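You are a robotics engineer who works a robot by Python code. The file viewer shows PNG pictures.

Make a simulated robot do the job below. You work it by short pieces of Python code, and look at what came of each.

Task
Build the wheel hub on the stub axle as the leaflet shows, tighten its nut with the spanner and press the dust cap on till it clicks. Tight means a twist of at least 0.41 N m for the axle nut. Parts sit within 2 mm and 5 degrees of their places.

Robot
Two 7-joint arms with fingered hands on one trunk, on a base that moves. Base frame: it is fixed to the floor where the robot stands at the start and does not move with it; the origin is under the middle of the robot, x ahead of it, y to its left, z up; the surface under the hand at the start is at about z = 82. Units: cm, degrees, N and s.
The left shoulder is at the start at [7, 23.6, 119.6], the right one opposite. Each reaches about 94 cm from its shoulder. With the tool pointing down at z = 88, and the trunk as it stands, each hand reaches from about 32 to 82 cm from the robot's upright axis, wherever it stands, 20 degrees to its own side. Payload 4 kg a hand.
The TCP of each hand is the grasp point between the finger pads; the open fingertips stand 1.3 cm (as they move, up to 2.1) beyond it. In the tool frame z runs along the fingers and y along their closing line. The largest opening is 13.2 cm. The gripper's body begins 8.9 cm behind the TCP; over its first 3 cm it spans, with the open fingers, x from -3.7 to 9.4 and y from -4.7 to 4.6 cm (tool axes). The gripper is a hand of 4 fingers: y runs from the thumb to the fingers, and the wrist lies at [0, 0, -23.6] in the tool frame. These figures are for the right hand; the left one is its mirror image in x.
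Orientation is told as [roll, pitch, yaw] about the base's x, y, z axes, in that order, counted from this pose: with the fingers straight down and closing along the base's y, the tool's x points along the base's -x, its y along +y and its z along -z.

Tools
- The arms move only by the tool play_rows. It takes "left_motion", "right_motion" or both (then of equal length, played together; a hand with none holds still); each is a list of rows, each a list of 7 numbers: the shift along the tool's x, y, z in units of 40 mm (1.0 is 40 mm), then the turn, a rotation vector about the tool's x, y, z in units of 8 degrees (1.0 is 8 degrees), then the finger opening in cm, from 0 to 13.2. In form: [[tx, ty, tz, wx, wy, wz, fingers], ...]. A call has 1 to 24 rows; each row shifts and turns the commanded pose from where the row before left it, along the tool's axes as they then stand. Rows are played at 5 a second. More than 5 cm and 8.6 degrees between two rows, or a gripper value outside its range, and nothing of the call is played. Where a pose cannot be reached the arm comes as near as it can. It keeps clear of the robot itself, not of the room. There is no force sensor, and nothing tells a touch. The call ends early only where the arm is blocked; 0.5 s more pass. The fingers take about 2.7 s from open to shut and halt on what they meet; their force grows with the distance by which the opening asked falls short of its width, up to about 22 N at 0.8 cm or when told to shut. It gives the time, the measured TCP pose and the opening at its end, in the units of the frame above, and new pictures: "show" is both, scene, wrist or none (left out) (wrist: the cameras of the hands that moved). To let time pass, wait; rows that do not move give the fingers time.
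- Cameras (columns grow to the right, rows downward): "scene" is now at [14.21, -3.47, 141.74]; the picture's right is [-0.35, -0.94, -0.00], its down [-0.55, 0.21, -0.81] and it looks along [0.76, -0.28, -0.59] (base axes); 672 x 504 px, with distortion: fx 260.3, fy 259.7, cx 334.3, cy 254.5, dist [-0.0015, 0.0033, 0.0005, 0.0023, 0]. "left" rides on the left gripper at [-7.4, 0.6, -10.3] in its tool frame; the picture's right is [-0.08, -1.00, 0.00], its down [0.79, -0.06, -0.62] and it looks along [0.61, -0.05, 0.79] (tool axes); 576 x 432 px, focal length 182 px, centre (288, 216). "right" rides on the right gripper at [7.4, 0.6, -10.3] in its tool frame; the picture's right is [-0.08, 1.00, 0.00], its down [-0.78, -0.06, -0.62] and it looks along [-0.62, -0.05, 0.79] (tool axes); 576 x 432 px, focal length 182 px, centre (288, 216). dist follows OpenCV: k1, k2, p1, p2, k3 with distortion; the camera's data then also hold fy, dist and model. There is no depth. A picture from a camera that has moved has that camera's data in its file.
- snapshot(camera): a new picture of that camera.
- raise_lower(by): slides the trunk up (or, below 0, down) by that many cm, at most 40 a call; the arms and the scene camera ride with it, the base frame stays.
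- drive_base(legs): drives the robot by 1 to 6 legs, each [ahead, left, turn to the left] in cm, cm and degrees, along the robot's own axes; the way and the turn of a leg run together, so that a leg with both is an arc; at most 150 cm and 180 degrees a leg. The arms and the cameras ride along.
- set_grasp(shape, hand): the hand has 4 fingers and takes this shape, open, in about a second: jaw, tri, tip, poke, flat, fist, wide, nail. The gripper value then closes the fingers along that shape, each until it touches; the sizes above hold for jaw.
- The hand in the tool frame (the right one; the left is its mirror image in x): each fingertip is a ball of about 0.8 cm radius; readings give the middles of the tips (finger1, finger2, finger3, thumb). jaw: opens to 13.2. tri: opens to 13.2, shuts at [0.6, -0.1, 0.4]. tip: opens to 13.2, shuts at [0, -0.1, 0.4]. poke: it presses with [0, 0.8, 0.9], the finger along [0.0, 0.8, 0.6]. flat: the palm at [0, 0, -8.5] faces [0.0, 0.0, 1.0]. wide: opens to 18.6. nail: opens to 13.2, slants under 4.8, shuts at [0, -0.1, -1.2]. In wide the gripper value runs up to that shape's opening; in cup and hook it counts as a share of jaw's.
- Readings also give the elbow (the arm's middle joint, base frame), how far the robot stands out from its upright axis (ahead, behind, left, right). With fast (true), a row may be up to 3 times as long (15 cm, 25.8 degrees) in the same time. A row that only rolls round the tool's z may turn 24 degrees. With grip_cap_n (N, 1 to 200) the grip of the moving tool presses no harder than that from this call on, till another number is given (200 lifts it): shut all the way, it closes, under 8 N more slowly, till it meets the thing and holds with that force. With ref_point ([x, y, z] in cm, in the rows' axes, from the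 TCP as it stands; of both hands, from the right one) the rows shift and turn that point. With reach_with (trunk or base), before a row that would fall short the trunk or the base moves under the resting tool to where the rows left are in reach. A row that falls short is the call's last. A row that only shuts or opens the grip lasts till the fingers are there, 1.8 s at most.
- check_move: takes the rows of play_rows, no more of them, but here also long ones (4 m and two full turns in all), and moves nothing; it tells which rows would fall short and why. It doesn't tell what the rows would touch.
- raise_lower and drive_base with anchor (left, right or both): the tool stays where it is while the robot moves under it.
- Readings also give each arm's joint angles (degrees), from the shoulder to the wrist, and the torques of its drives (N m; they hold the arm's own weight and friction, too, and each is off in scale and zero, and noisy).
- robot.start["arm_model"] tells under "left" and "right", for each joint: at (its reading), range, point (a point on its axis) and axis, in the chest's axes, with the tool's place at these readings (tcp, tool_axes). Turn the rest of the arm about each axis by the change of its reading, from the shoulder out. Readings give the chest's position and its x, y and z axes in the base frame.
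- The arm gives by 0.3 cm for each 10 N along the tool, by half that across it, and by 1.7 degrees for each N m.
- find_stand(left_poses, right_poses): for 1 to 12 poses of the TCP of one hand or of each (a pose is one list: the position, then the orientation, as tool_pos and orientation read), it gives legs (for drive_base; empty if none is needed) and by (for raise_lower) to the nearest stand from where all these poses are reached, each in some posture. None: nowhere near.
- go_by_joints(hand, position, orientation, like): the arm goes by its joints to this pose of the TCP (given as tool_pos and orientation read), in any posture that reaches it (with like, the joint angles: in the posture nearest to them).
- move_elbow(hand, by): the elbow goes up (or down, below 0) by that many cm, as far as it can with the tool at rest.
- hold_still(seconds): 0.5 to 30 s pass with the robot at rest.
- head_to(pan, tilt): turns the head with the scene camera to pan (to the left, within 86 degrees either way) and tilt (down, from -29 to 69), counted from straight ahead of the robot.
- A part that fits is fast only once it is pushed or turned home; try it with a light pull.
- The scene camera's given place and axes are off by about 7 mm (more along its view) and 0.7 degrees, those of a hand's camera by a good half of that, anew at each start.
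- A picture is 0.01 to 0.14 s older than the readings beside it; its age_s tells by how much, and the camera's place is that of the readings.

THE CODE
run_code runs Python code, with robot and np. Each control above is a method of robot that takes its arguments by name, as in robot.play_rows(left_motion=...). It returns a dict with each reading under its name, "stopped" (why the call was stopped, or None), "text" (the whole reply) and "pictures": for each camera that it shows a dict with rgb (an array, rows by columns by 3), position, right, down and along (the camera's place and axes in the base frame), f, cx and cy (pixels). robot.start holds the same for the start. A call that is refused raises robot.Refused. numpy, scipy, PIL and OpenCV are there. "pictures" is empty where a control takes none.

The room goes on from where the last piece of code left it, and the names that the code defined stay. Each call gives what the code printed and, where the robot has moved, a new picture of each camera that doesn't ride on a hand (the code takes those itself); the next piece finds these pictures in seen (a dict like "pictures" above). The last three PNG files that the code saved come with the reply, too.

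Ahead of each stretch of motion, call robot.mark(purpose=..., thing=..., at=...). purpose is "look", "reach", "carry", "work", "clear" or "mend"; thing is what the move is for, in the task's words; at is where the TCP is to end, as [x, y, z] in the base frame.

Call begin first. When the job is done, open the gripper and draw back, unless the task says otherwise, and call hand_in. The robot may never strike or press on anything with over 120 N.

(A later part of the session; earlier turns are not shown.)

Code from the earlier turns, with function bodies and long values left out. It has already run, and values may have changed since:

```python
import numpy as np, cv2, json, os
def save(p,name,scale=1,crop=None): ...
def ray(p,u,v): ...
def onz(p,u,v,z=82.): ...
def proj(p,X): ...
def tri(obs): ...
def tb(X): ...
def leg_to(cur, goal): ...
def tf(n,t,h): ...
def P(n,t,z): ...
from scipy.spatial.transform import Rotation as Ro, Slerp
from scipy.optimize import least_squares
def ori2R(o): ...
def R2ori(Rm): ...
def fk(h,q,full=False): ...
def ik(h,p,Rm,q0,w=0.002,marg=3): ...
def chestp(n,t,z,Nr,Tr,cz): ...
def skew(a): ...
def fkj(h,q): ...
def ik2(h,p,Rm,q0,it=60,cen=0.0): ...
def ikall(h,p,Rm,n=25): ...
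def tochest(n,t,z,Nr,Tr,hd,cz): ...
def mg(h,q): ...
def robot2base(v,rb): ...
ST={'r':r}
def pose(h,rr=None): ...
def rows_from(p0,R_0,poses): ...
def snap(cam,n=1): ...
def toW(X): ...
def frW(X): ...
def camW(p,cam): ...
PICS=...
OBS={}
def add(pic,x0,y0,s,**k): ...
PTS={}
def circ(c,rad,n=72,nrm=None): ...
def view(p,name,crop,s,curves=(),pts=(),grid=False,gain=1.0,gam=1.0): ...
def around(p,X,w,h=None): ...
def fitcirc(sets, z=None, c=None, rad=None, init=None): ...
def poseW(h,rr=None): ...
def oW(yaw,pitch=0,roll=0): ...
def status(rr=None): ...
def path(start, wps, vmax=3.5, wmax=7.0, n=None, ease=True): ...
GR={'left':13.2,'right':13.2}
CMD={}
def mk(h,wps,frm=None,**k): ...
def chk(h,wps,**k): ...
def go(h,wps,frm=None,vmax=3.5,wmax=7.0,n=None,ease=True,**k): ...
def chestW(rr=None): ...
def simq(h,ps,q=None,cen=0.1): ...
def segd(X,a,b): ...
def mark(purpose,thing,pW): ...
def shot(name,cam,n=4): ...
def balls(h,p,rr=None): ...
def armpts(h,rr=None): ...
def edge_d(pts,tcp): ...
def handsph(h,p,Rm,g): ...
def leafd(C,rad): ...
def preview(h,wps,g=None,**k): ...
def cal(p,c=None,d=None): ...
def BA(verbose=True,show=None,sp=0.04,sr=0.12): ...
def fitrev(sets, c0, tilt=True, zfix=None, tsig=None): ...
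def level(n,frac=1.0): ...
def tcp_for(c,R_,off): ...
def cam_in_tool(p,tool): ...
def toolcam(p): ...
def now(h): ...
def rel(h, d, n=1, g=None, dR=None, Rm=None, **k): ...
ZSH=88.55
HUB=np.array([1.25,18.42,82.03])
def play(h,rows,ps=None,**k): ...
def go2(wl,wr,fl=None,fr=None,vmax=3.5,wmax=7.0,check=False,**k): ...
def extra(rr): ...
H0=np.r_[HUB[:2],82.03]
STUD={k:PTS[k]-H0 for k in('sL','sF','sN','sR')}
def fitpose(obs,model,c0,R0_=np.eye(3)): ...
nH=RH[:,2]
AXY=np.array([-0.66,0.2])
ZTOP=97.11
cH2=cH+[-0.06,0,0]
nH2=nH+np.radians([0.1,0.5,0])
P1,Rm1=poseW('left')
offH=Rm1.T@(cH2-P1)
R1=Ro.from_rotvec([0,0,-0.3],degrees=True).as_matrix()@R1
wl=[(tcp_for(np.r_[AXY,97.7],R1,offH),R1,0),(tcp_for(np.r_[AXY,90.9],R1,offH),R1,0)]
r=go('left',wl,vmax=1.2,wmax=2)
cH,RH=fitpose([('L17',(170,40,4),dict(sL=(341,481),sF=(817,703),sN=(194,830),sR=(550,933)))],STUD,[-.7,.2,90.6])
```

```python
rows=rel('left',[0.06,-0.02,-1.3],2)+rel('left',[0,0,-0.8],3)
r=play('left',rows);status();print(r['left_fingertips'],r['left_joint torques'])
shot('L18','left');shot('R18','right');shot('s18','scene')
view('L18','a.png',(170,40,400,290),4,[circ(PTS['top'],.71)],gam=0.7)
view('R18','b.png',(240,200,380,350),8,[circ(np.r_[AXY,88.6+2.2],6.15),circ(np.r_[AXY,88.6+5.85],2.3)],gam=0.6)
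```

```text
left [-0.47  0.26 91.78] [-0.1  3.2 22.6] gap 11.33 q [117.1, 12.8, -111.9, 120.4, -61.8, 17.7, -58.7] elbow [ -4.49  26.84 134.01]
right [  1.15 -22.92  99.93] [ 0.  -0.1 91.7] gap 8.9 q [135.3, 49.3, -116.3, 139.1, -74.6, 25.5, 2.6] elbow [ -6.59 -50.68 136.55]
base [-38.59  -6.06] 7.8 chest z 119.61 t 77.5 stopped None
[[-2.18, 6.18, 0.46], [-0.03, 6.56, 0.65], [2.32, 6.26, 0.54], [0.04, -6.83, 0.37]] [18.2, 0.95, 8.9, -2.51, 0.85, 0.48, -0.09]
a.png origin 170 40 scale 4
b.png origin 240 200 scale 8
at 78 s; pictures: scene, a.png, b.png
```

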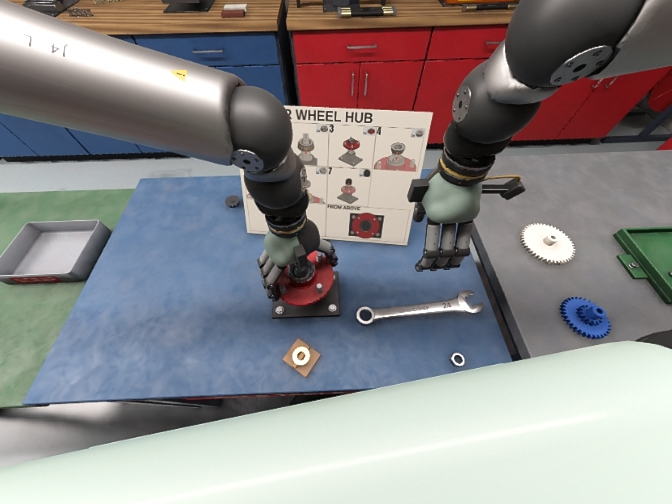

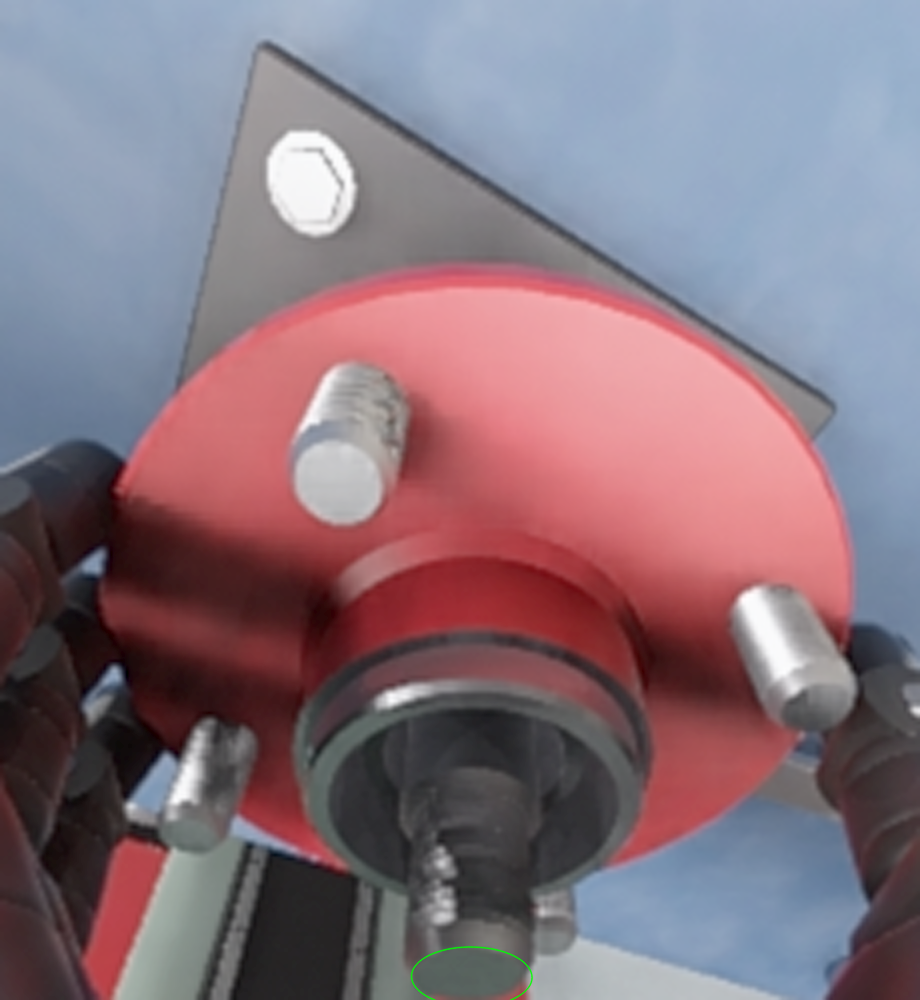

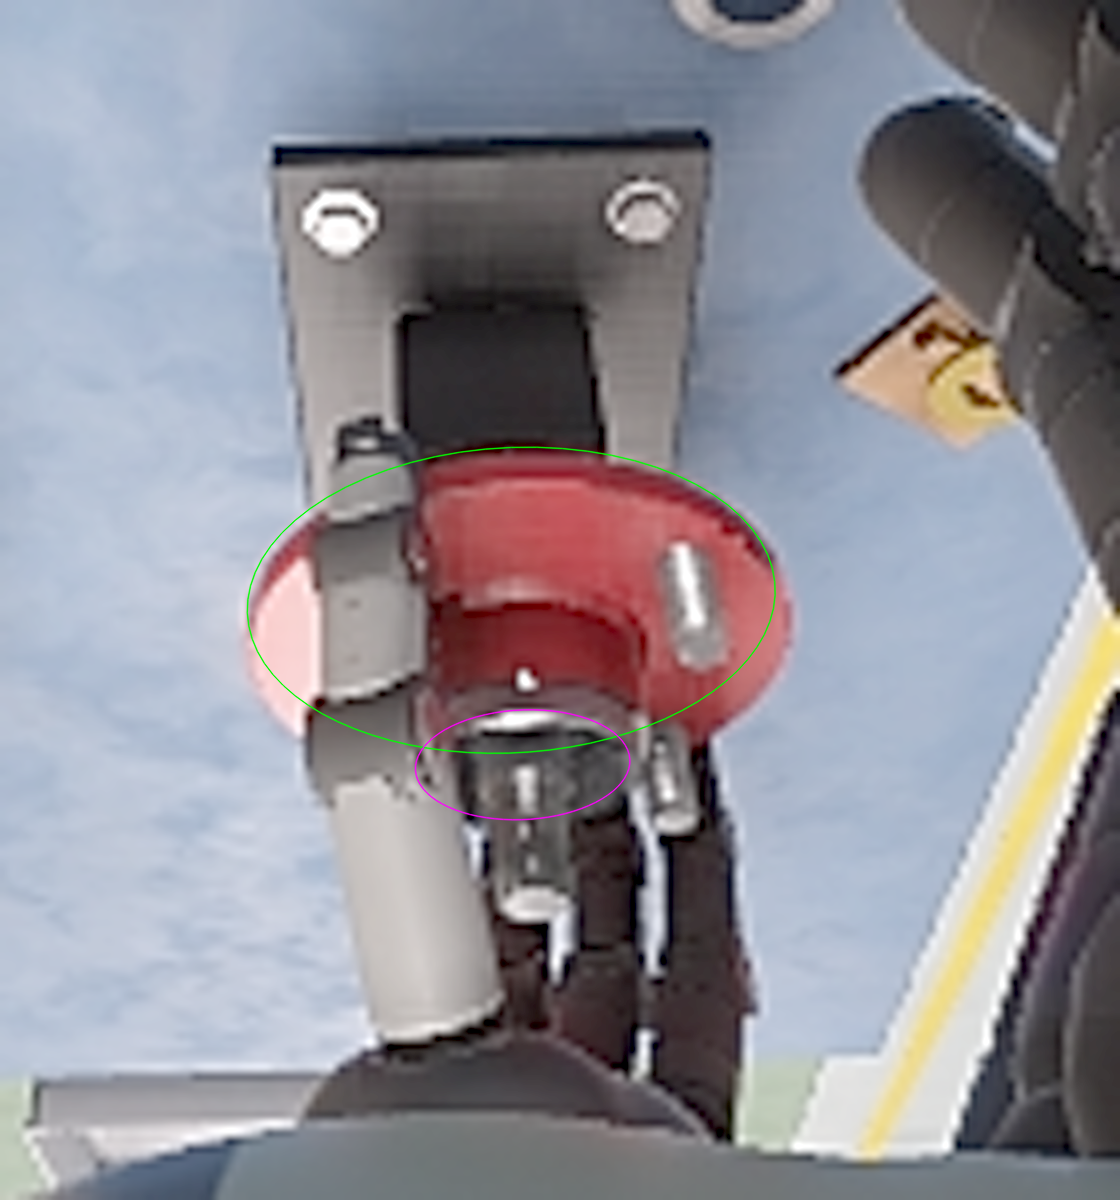

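```python
add('L18',170,40,4,pFL=(261,47),pFR=(835,409),top=(470,976))
BA(show=['top','small'],sp=0.08,sr=0.1)
cH,RH=fitpose([('L18',(170,40,4),dict(sL=(340,482),sF=(816,703),sN=(194,830),sR=(550,933)))],STUD,[-.7,.2,88.6])
print('nose centre',cH+5.85*RH[:,2])
view('s18','a.png',(205,170,275,240),12,gam=0.7)
view('R11','b.png',(290,260,340,300),16,gam=0.7)
for k,(u,v) in {'s5':OBS[('s5','small')],'R11':OBS[('R11','small')]}.items(): print(onz(cal(PICS[k]),u,v,83.4))
```

```text
{'scene': array([-0.4 , -0.37,  0.83,  0.02, -0.31,  0.52]), 'left': array([-0.06, -0.08, -0.01, -0.52, -0.28, -0.29]), 'right': array([-0.1 ,  0.19,  0.13, -0.04,  0.18,  0.28])}
{'s5': array([-0.02, -0.02, -0.01,  0.02, -0.01,  0.04]), 'L4': array([ 0.01,  0.09, -0.03, -0.02, -0.  , -0.01]), 'R4': array([-0.  , -0.02,  0.04,  0.07, -0.01, -0.05]), 's4': array([ 0.01, -0.02,  0.  ,  0.03,  0.  , -0.03]), 'L6': array([ 0.03,  0.15,  0.09, -0.01, -0.01,  0.01]), 'R6': array([-0.  , -0.01,  0.  ,  0.  , -0.  , -0.  ]), 's6': array([ 0.  ,  0.03,  0.01, -0.05, -0.01,  0.02]), 'R11': array([-0.02,  0.09, -0.06, -0.05, -0.02, -0.  ]), 'R12': array([ 0.08, -0.02, -0.03, -0.06,  0.17,  0.01]), 'R13': array([-0.11, -0.06,  0.12, -0.01, -0.05,  0.02]), 'L13': array([-0.09,  0.  ,  0.05,  0.06, -0.04,  0.02]), 'L14': array([ 0.01, -0.07, -0.03, -0.11, -0.06,  0.03]), 'R14': array([ 0.01,  0.01, -0.05,  0.06,  0.  ,  0.02]), 'L16': array([-0.  , -0.06,  0.03,  0.09, -0.04, -0.04]), 'R16': array([ 0.02,  0.03,  0.03,  0.  , -0.02,  0.02]), 'L17': array([-0.  , -0.16, -0.18, -0.03,  0.1 , -0.05]), 'R17': array([-0.01,  0.01, -0.01, -0.02, -0.01,  0.02]), 'L18': array([ 0.02,  0.03,  0.02, -0.02,  0.04,  0.01])}
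small [28.48 22.01 83.07] sd [0.9  0.5  0.74] {'s5': 1.4, 'R11': 1.0}
top [-0.68  0.21 97.21] sd [0.09 0.08 0.18] {'s5': 0.3, 'L4': 0.4, 'R4': 0.1, 'R12': 0.1, 'R13': 0.1, 'R14': 0.6, 'R16': 0.3, 'L17': 0.1, 'L18': 0.0}
origin [-0.59  0.2  88.75] axis tilt [-0.97 -0.56] yaw -17.3 res [ 0.   0.1  0.  -0.1 -0.1 -0.1  0.1  0.1] sd [0.04 0.04 0.03] [0.36 0.28 0.18]
nose centre [-0.68  0.14 94.6 ]
a.png origin 205 170 scale 12
b.png origin 290 260 scale 16
[28.68 21.79 83.4 ]
[27.77 21.82 83.4 ]
at 78 s; pictures: a.png, b.png
```

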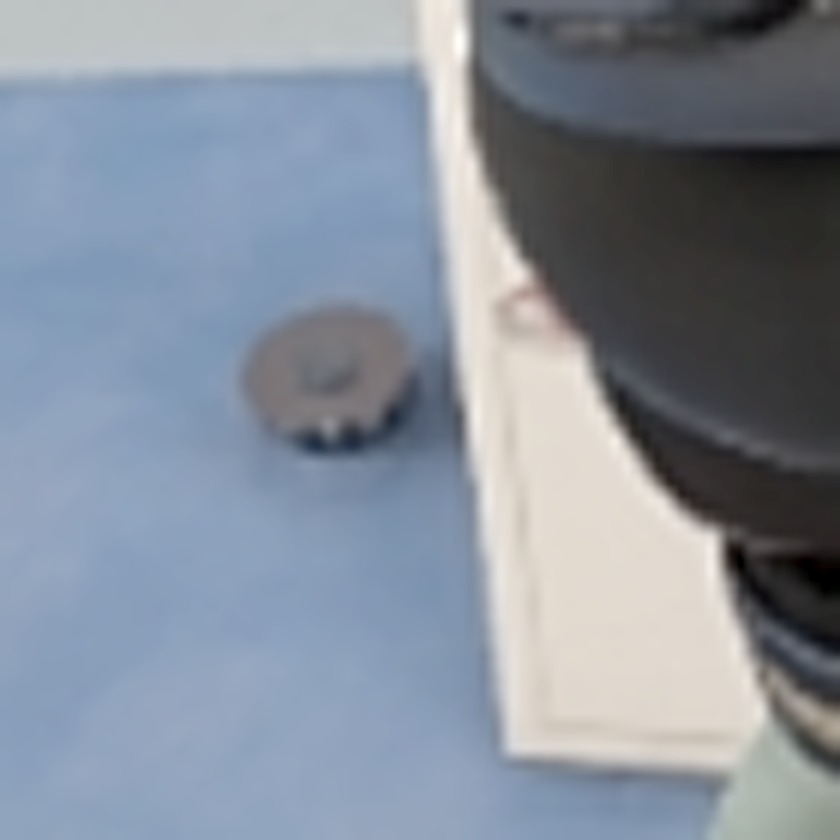

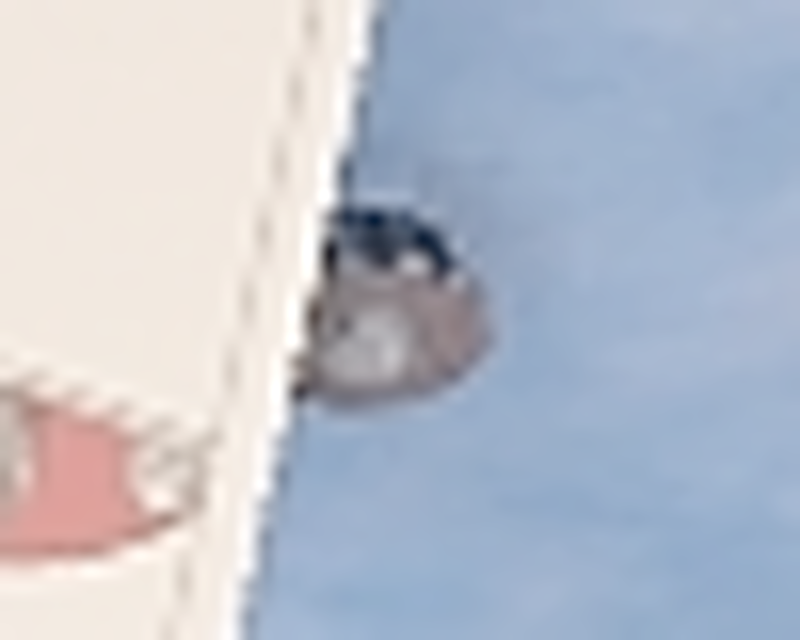

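```python
AXY=np.array([-0.68,0.2]);ZTOP=97.2
SM=onz(cal(PICS['s18']),205+330/12,170+370/12,83.45);print(SM)
o,d=ray(cal(PICS['s6']),*OBS[('s6','lTR')]);e=PTS['lBL']-PTS['lBR'];e/=np.linalg.norm(e)
LTR=o+d*((PTS['lBR']-o)@e)/(d@e);LTL=LTR+PTS['lBL']-PTS['lBR'];print('leaflet top',LTR,LTL,proj(cal(PICS['s14']),LTL))
SM=np.r_[SM[:2],82.1]
p,Rm=poseW('left');GR['left']=13.8
wl=[(p+[0,0,5],oW(23,1.5),13.8),(np.array([0,3,101.]),oW(30),13),(np.array([6,18,101.]),oW(55),10),(np.array([19,24.5,95.]),oW(78),7.5),(SM+[-1,0.8,8],oW(82),6.5),(SM+[0,0,1.6],oW(82),6)]
preview('left',wl);chk('left',wl);GR['left']=0
```

```text
[28.48 21.67 83.45]
leaflet top [ 26.13 -27.38 108.53] [ 32.2   14.28 108.45] [[230.28 102.64]]
[-0.47  0.26 93.16] [ 118.   13. -111.  120.  -63.   19.  -59.] err 0.0 leaflet hand 14.3 arm 31.1
[-0.47  0.26 95.9 ] [ 122.   14. -109.  121.  -64.   22.  -58.] err 0.0 leaflet hand 15.6 arm 33.1
[-0.35  1.03 99.16] [ 126.   15. -107.  122.  -65.   26.  -55.] err 0.0 leaflet hand 16.9 arm 35.5
[  0.05   3.25 101.  ] [ 129.   19. -108.  123.  -66.   28.  -53.] err 0.0 leaflet hand 17.5 arm 36.8
[  0.72   5.92 101.  ] [ 130.   23. -110.  123.  -66.   28.  -52.] err 0.0 leaflet hand 17.0 arm 36.6
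[  1.73   9.21 101.  ] [ 130.   27. -113.  123.  -67.   28.  -53.] err 0.0 leaflet hand 16.4 arm 36.1
[  3.    12.64 101.  ] [ 131.   31. -116.  122.  -69.   28.  -54.] err 0.0 leaflet hand 15.6 arm 35.4
[  4.47  15.75 101.  ] [ 131.   34. -119.  119.  -70.   27.  -56.] err 0.0 leaflet hand 14.7 arm 34.4
[  6.07  18.07 101.  ] [ 131.   35. -121.  116.  -71.   27.  -57.] err 0.0 leaflet hand 13.5 arm 33.3
[  8.09  19.92 100.55] [ 130.   35. -122.  111.  -72.   27.  -57.] err 0.0 leaflet hand 11.5 arm 31.5
[10.65 21.69 99.46] [ 127.   35. -124.  105.  -72.   26.  -58.] err 0.0 leaflet hand 9.0 arm 29.0
[13.53 23.17 97.97] [ 124.   33. -124.   97.  -72.   26.  -59.] err 0.0 leaflet hand 7.2 arm 26.0
[16.48 24.18 96.35] [ 120.   30. -125.   89.  -72.   26.  -59.] err 0.0 leaflet hand 6.5 arm 22.9
[19.28 24.5  94.86] [ 116.   27. -125.   81.  -72.   26.  -59.] err 0.0 leaflet hand 6.7 arm 20.0
[22.43 24.05 93.51] [ 112.   22. -125.   71.  -72.   28.  -61.] err 0.0 leaflet hand 6.4 arm 16.7
[25.55 23.21 92.03] [ 108.   15. -126.   58.  -72.   31.  -65.] err 0.0 leaflet hand 4.0 arm 13.3
[27.44 22.49 90.19] [ 104.   10. -127.   49.  -72.   33.  -67.] err 0.0 leaflet hand 2.7 arm 10.4
[28.14 22.04 87.52] [ 100.    8. -127.   43.  -71.   32.  -68.] err 0.0 leaflet hand 2.2 arm 7.7
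[28.45 21.76 84.87] [  96.    7. -127.   39.  -71.   31.  -70.] err 0.0 leaflet hand 2.3 arm 5.5
[28.48 21.67 83.7 ] [  95.    6. -126.   37.  -71.   30.  -71.] err 0.0 leaflet hand 2.4 arm 4.6
20 rows
every row is in reach
left fingertips at the last pose, as now bent (base frame): [[53.1, -57.9, 82.9], [54.7, -56.3, 82.8], [55.9, -54.3, 82.9], [44.0, -48.4, 83.0]]
at 78 s; pictures: scene
```

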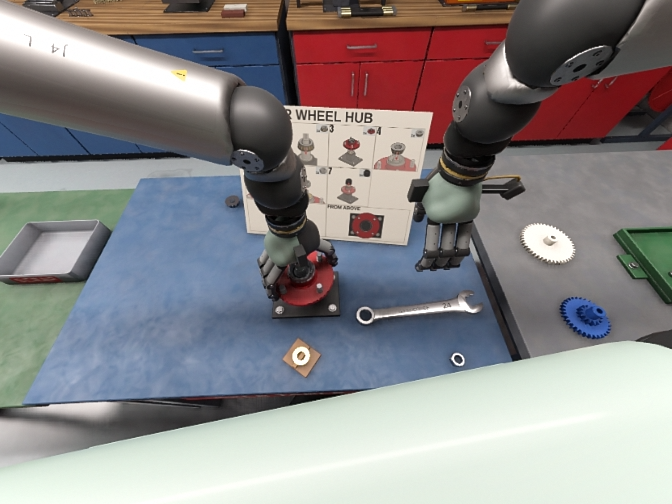

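```python
mark('clear','hub',poseW('left')[0]+[0,0,9])
r=play('left',rel('left',[0,0,0.2],1,g=11.0)+rel('left',[0,0,0],1,g=14.0))
p,Rm=poseW('left');print(p,r['left_finger_gap'])
wl=[(p+[0,0,5],oW(23,1.5),14),(np.array([0,3,101.]),oW(30),13),(np.array([6,18,101.]),oW(55),10),(np.array([19,24.5,95.]),oW(78),7.5),(SM+[-1.2,1.0,8.5],oW(82),6.5),(SM+[0,0.2,5.5],oW(82),6.2)]
mark('reach','outer bearing',wl[-1][0])
r=go('left',wl);status();print(r['left_fingertips'])
shot('L19','left');shot('R19','right');shot('s19','scene')
view('L19','a.png',(200,100,380,260),6,[circ(SM+[0,0,1.35],2.1),circ(SM+[0,0,1.35],1.03)],gam=0.7)
view('R19','b.png',(240,230,380,330),9,[circ(np.r_[AXY,88.75+2.2],6.15),circ(np.r_[AXY,88.75+5.85],2.3)],gam=0.6)
view('s19','c.png',(255,230,345,320),10,[circ(np.r_[AXY,88.75+5.85],2.2),circ(np.r_[AXY,88.75+2.95],6.15),circ(np.r_[AXY,ZTOP],.71)],gam=0.7)
```

```text
[-0.54  0.19 91.72] 13.77
left [28.8  21.91 87.63] [-0.3  0.2 82. ] gap 6.19 q [102.5, 7.8, -133.1, 46.9, -65.4, 36.7, -63.2] elbow [ -0.87  24.95 124.75]
right [  1.21 -22.86 100.06] [ 0.  -0.1 91.7] gap 8.9 q [135.5, 49.4, -116.3, 139.2, -74.7, 25.7, 2.6] elbow [ -6.8  -50.33 136.34]
base [-38.6   -6.06] 7.8 chest z 119.48 t 83.7 stopped None
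[[-2.29, 3.86, 0.51], [-0.01, 3.78, 0.47], [2.23, 3.85, 0.52], [0.0, -4.15, 0.34]]
a.png origin 200 100 scale 6
b.png origin 240 230 scale 9
c.png origin 255 230 scale 10
at 84 s; pictures: scene, a.png, b.png, c.png
```

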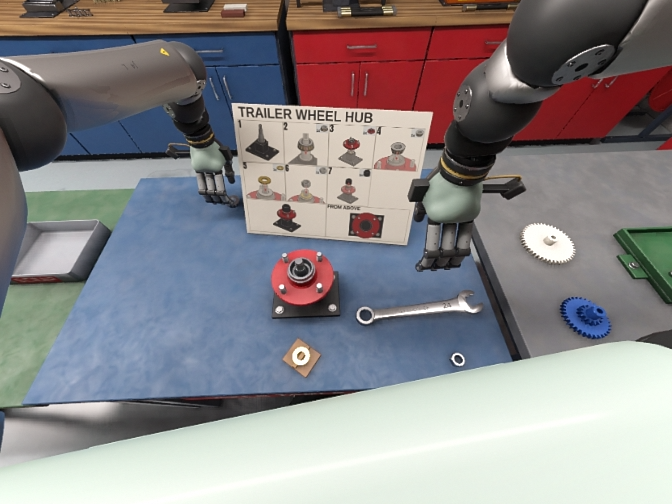

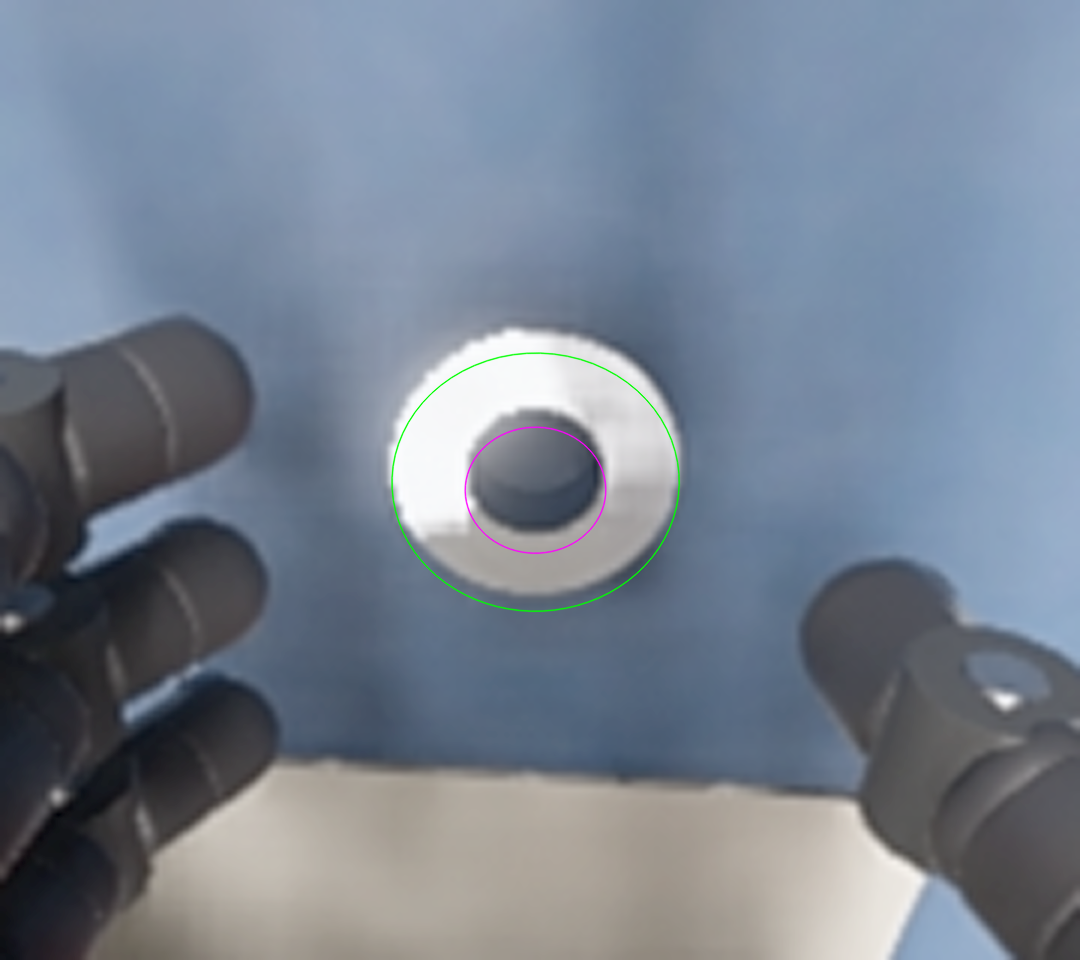

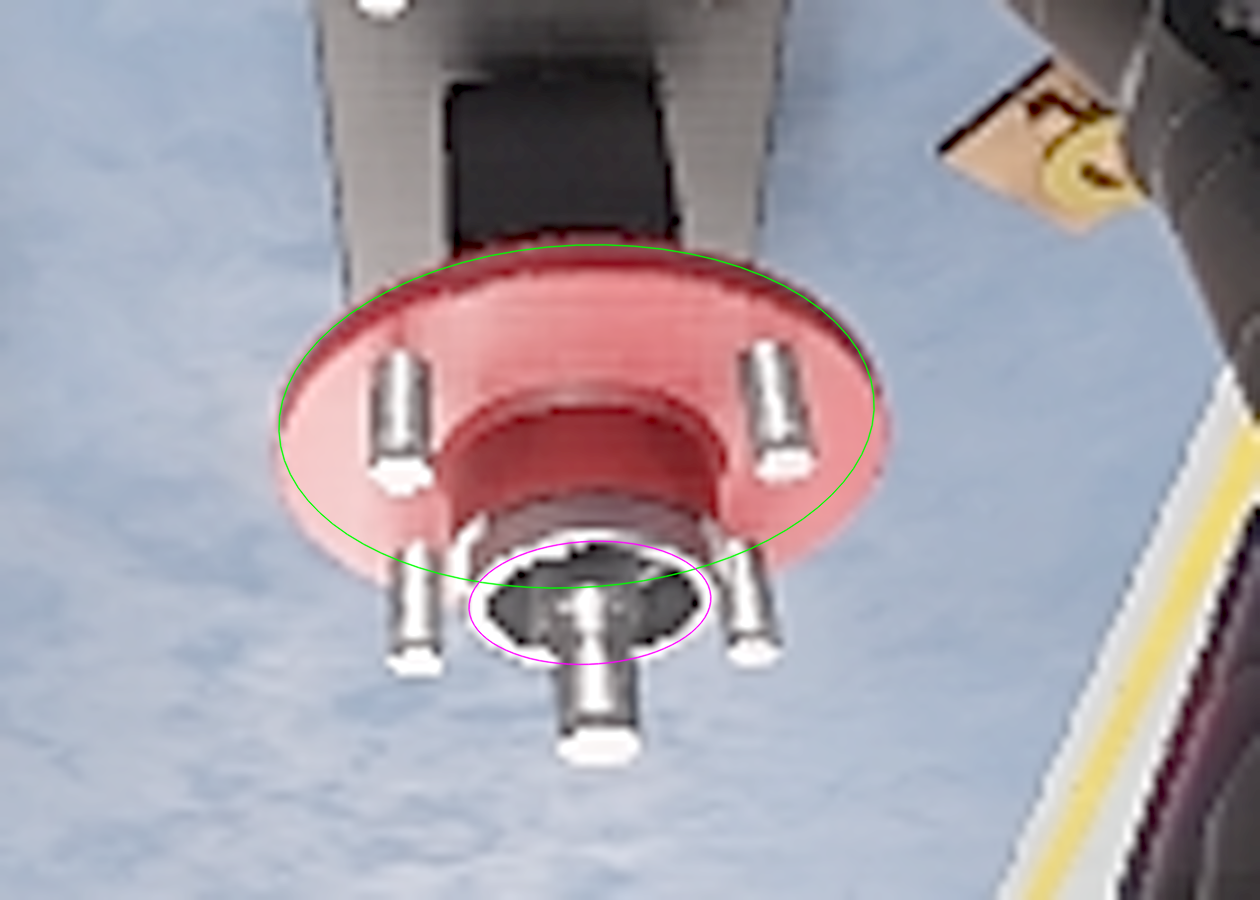

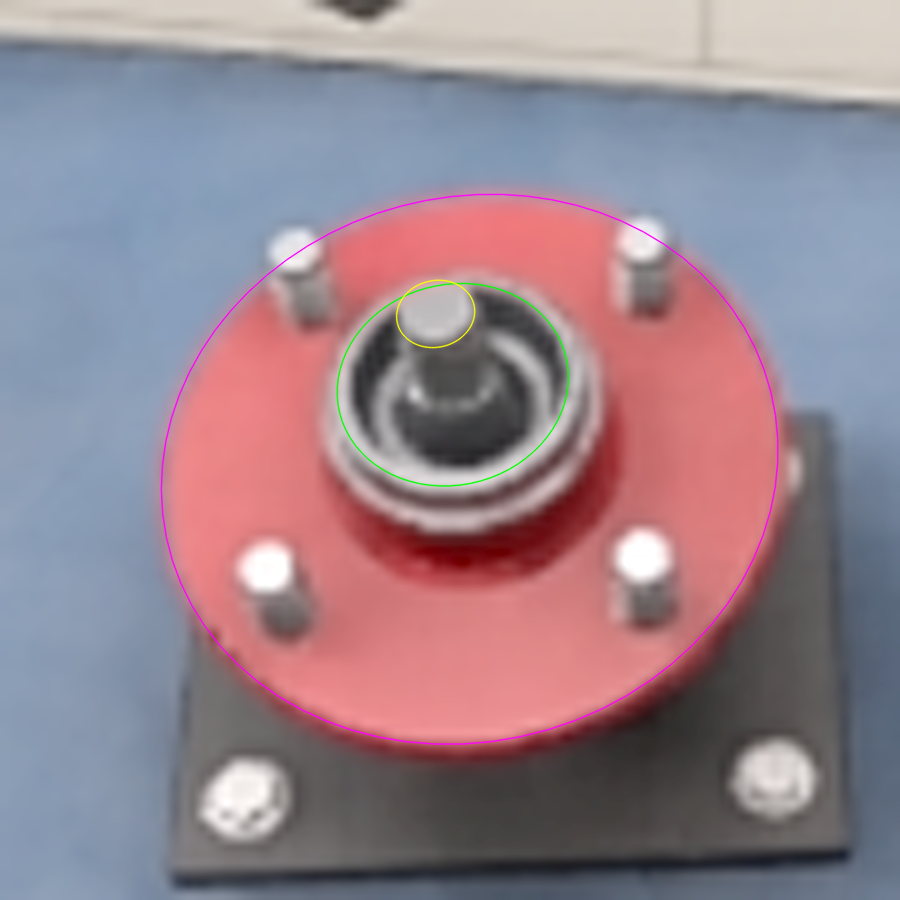

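```python
Z=(200,100,6)
for z in (83.3,83.5):
    a=fitcirc([('L19',Z,[(388,465),(425,375),(535,328),(640,368),(682,460),(645,550),(535,596),(425,552)])],z=z);b=fitcirc([('L19',Z,[(470,470),(490,425),(537,409),(585,427),(602,470),(582,515),(535,533),(488,515)])],z=z);print(a,b)
    print('bore bottom',fitcirc([('L19',Z,[(480,460),(500,485),(535,494),(570,485),(595,458)])],c=b[0],rad=b[0][3],init=82))
print(tri([(cal(PICS['L19']),200+536/6,100+470/6),(cal(PICS['s18']),205+330/12,170+370/12)]))
print(toolcam('L19')[0],poseW('left')[0],CMD['left'][0])
```

```text
(array([28.48, 21.9 , 83.3 ,  2.14]), 0.007) (array([28.5 , 21.91, 83.3 ,  0.99]), 0.015)
bore bottom (array([28.5 , 21.91, 82.11,  0.99]), 0.016)
(array([28.49, 22.  , 83.5 ,  2.12]), 0.007) (array([28.5 , 22.01, 83.5 ,  0.98]), 0.015)
bore bottom (array([28.5 , 22.01, 82.32,  0.98]), 0.016)
(array([28.57, 21.83, 83.24]), [1.2873614931842994, 0.3948042346308013])
[28.53 21.84 87.55] [28.8  21.91 87.63] [28.48 21.87 87.6 ]
at 84 s; pictures: none, as the robot has not moved
```

```python
SM=np.array([28.5,21.9,82.08])
Pm=(toolcam('L19')[0]*1.5+poseW('left')[0]+CMD['left'][0])/3.5
mark('reach','outer bearing',SM+[0,0,1.52])
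r=go('left',[(SM+[0,0,1.52],oW(82),5.6)],frm=(Pm,poseW('left')[1]),vmax=1.3);status();print(r['left_fingertips'])
shot('L20','left');print(toolcam('L20')[0])
view('L20','a.png',(200,130,380,280),6,balls('left','L20')+[circ(SM+[0,0,1.25],2.14),circ(SM+[0,0,1.25],1.0)],gam=0.7)
```

```text
left [28.69 21.92 83.62] [ 0.1 -0.3 82. ] gap 5.64 q [97.0, 6.9, -130.7, 42.5, -65.9, 33.1, -65.5] elbow [ -0.33  24.25 121.72]
right [  1.2  -22.85 100.05] [ 0.  -0.1 91.7] gap 8.9 q [135.4, 49.4, -116.3, 139.2, -74.6, 25.6, 2.6] elbow [ -6.8  -50.33 136.34]
base [-38.6   -6.07] 7.8 chest z 119.53 t 84.9 stopped None
[[-2.31, 3.55, 0.51], [0.0, 3.58, 0.46], [2.22, 3.6, 0.53], [-0.02, -3.77, 0.24]]
[28.49 21.82 83.56]
a.png origin 200 130 scale 6
at 85 s; pictures: scene, a.png
```

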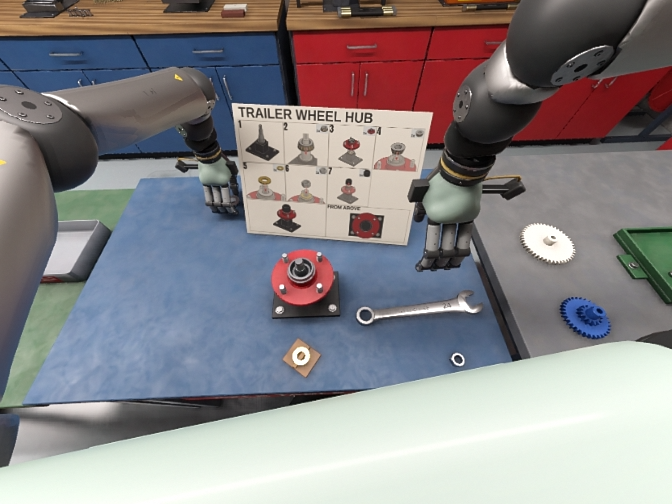

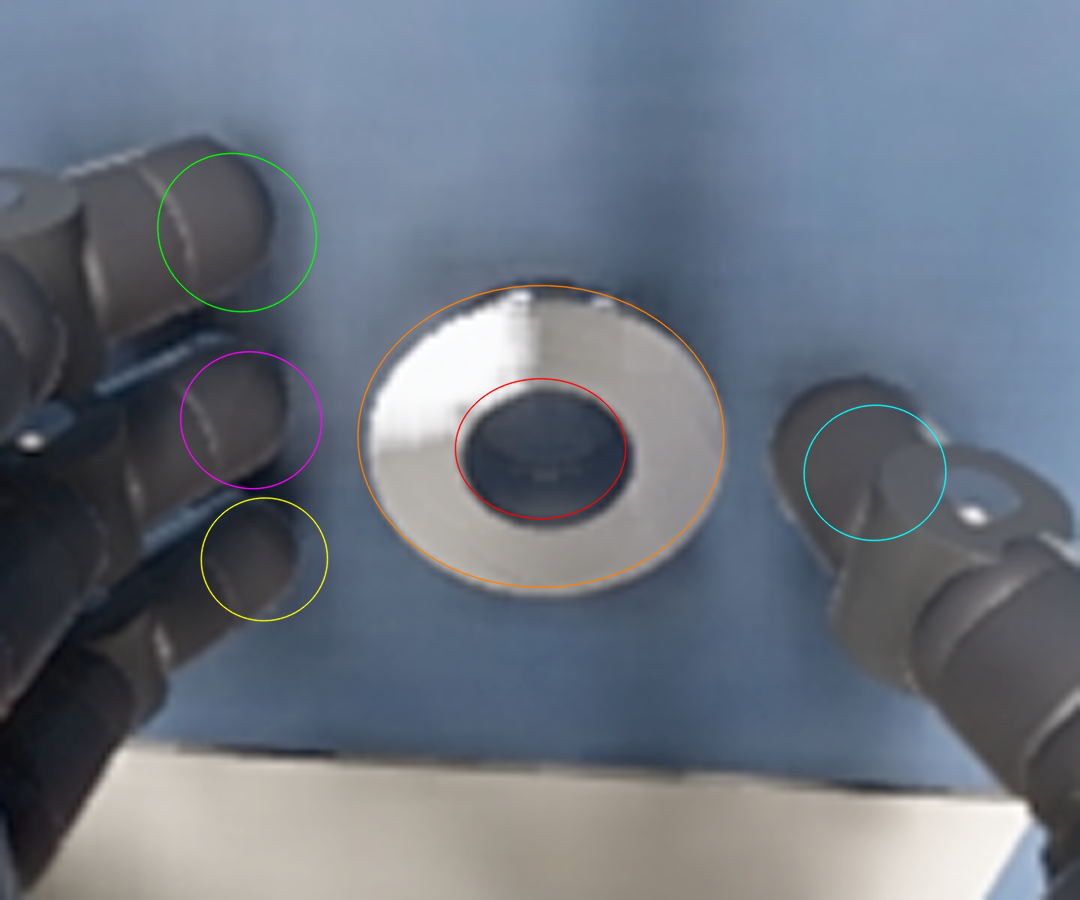

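```python
def balls(h,p,rr=None):
    rr=rr or ST['r'];P_,Rm=toolcam(p);pc=cal(PICS[p],d=np.zeros(6));out=[]
    for i,t in enumerate(rr[h+'_fingertips']):
        c=P_+Rm@np.array(t);d=c-pc['position'];out.append(circ(c,0.95 if i==3 else 0.78,nrm=d/np.linalg.norm(d)))
    return out
r=play('left',[[0,0,0,0,0,0,0],[0,0,0,0,0,0,0]],grip_cap_n=10);status();print(r['left_fingertips'])
shot('L21','left');print(toolcam('L21')[0])
view('L21','a.png',(200,130,380,280),6,balls('left','L21'),gam=0.7)
```

```text
left [28.7  21.87 83.65] [ 0.1 -0.3 82. ] gap 2.95 q [97.0, 6.9, -130.7, 42.5, -66.0, 33.1, -65.5] elbow [ -0.86  24.4  121.88]
right [  1.22 -22.86 100.05] [ 0.  -0.1 91.7] gap 8.9 q [135.4, 49.4, -116.3, 139.1, -74.6, 25.6, 2.6] elbow [ -6.8  -50.33 136.34]
base [-38.6   -6.06] 7.8 chest z 119.53 t 86.6 stopped None
[[-2.3, 1.48, 0.5], [-0.01, 2.62, 0.6], [2.25, 1.5, 0.58], [0.04, -2.98, 0.38]]
[28.51 21.77 83.59]
a.png origin 200 130 scale 6
at 87 s; pictures: scene, a.png
```

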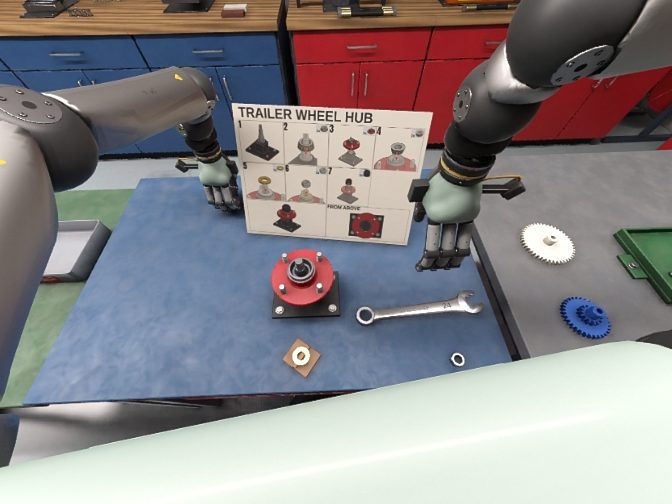

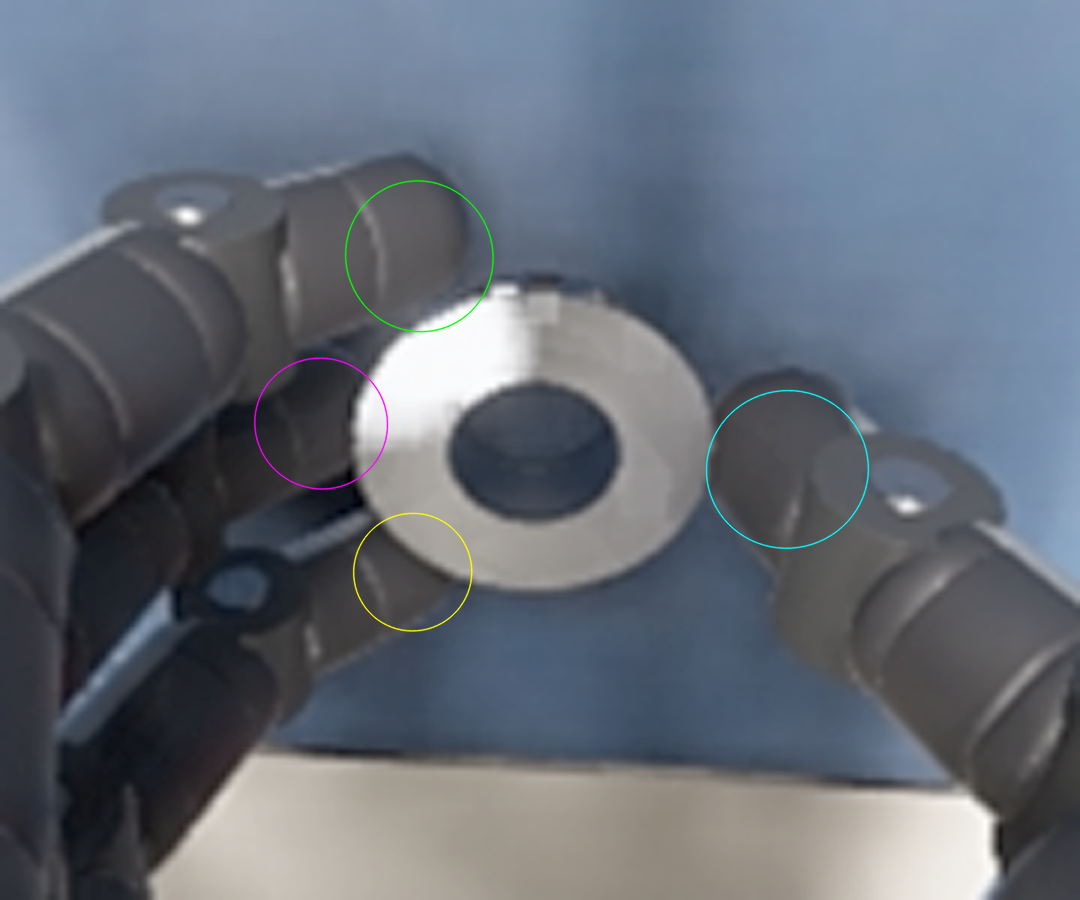

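```python
p,Rm=poseW('left')
wl=[(p+[-0.2,0.2,3.5],oW(82),0),(np.array([24.5,23.5,91.]),oW(82),0),(np.array([15,22,97.]),oW(82),0),(np.array([4,9,101.]),oW(82),0),(np.r_[AXY,100.2],oW(82),0)]
chk('left',wl)
mark('carry','outer bearing',wl[-1][0])
r=go('left',wl,vmax=3.2);status();print(r['left_fingertips'])
shot('L22','left');shot('R22','right');shot('s22','scene')
view('L22','a.png',(210,90,370,250),7,[circ(PTS['top'],.71),circ(np.r_[AXY,94.6],2.25)],gam=0.7)
view('R22','b.png',(260,270,370,345),11,[circ(PTS['top'],.71)],gam=0.6)
view('s22','c.png',(255,215,345,305),10,[circ(PTS['top'],.71)],gam=0.7)
```

```text
16 rows
every row is in reach
left fingertips at the last pose, as now bent (base frame): [[85.3, -50.4, 99.8], [87.5, -49.2, 99.7], [88.0, -46.7, 99.8], [83.0, -45.8, 99.9]]
left [ -0.77   0.17 100.28] [ 0.   0.1 82.1] gap 2.42 q [125.6, 15.1, -103.5, 122.0, -67.9, 26.9, 2.4] elbow [ -7.36  27.86 138.85]
right [  1.22 -22.87 100.05] [ 0.  -0.1 91.7] gap 8.9 q [135.4, 49.3, -116.3, 138.9, -74.7, 25.7, 2.5] elbow [ -6.58 -50.83 136.23]
base [-38.6   -6.07] 7.8 chest z 119.63 t 90.7 stopped None
[[-2.31, 0.8, 0.59], [-0.01, 2.31, 0.48], [2.27, 0.81, 0.46], [0.03, -2.9, 0.49]]
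a.png origin 210 90 scale 7
b.png origin 260 270 scale 11
c.png origin 255 215 scale 10
at 91 s; pictures: scene, a.png, b.png, c.png
```

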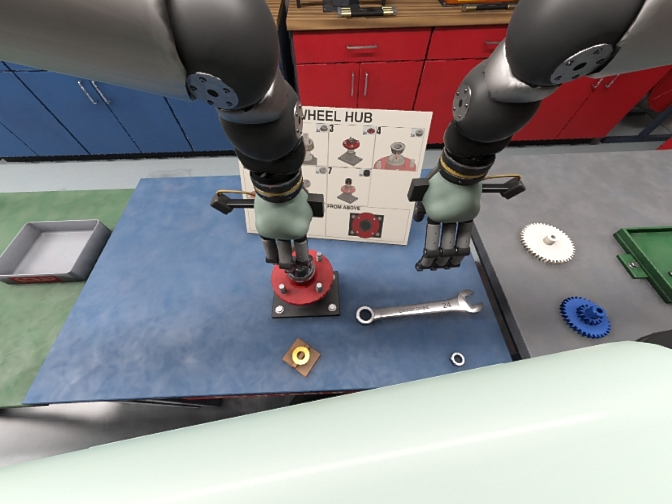

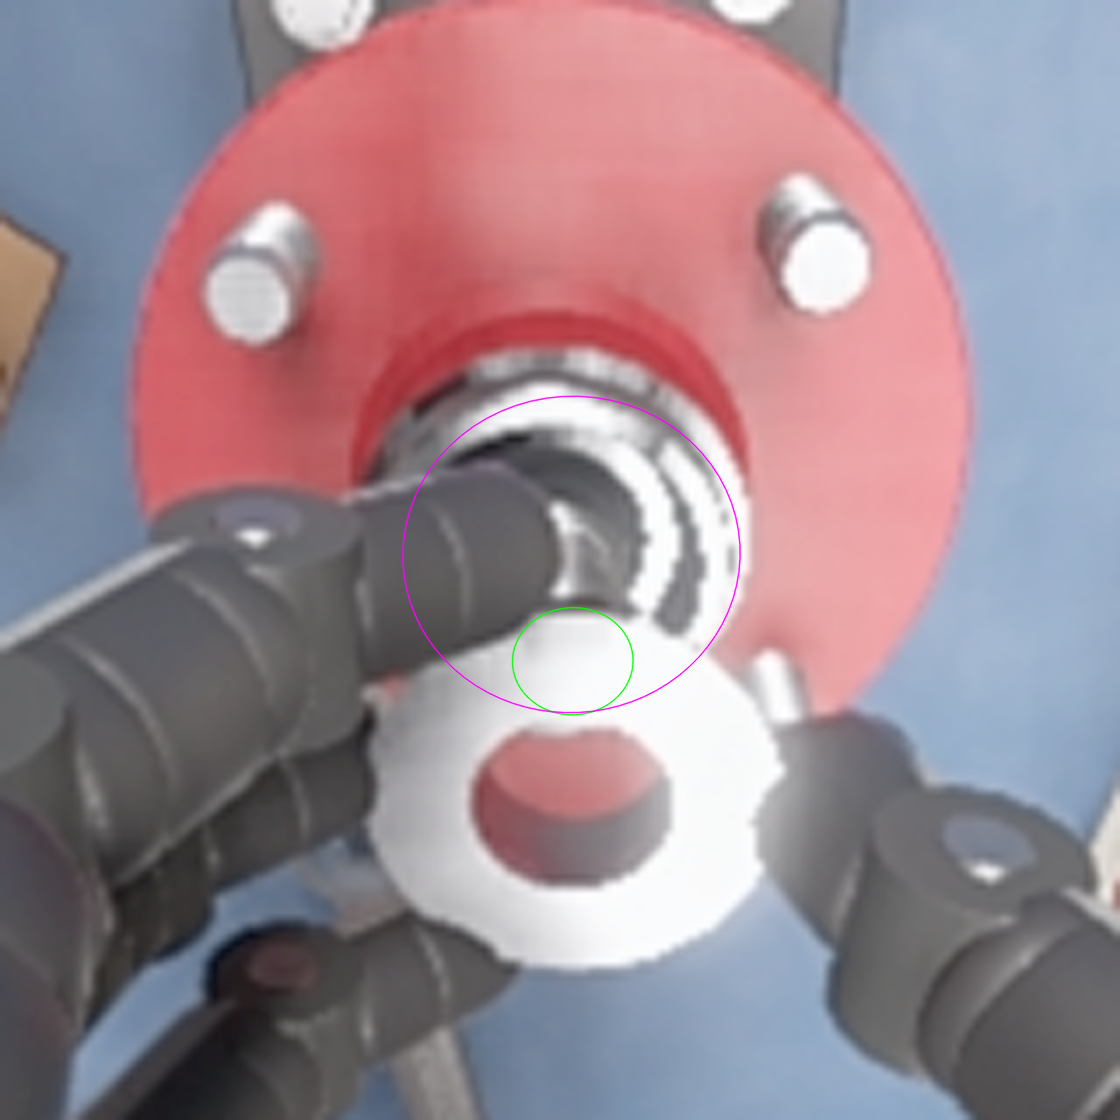

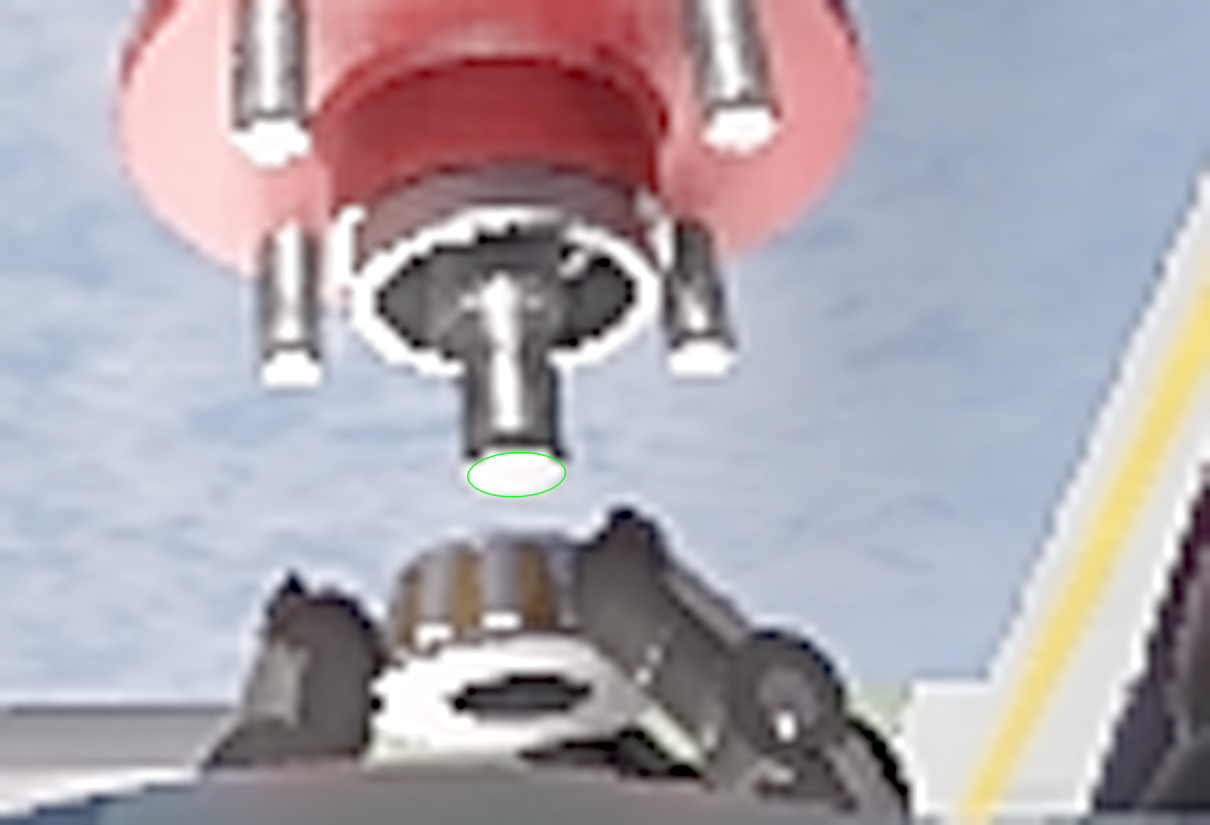

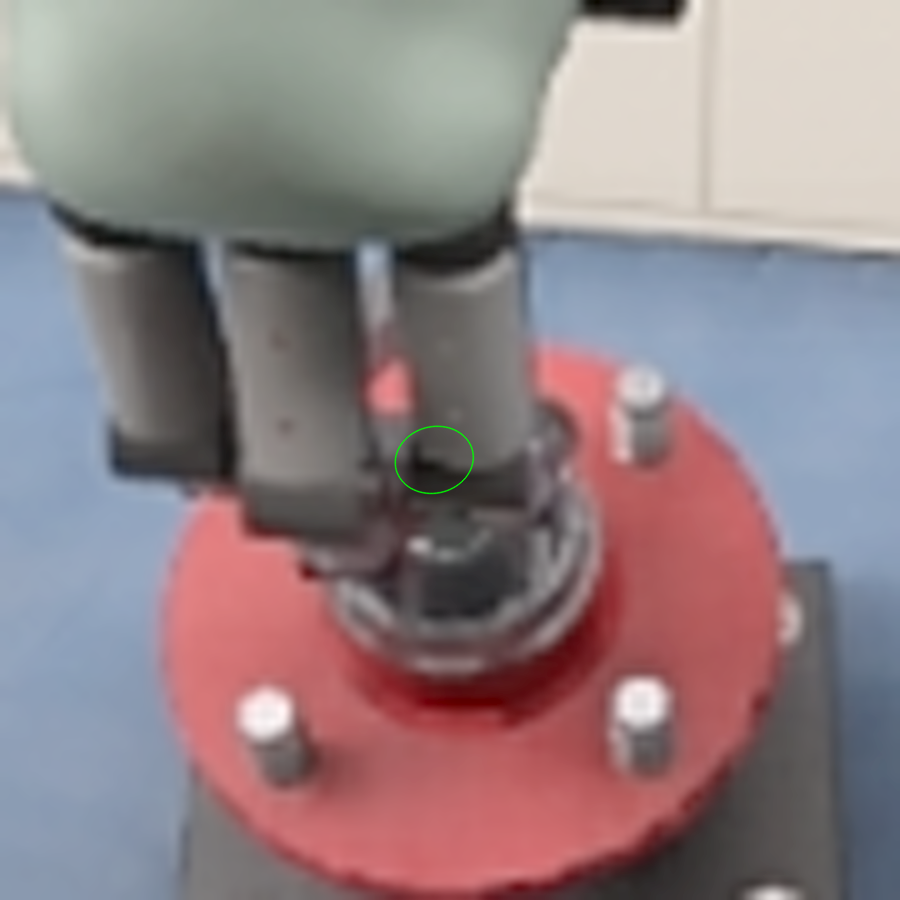

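```python
view('L22','a.png',(150,40,400,200),5,gam=0.9)
view('L22','b.png',(245,160,335,240),12,gam=2.0)
view('R22','c.png',(230,180,390,345),6,gam=0.8)
```

```text
a.png origin 150 40 scale 5
b.png origin 245 160 scale 12
c.png origin 230 180 scale 6
at 91 s; pictures: a.png, b.png, c.png
```

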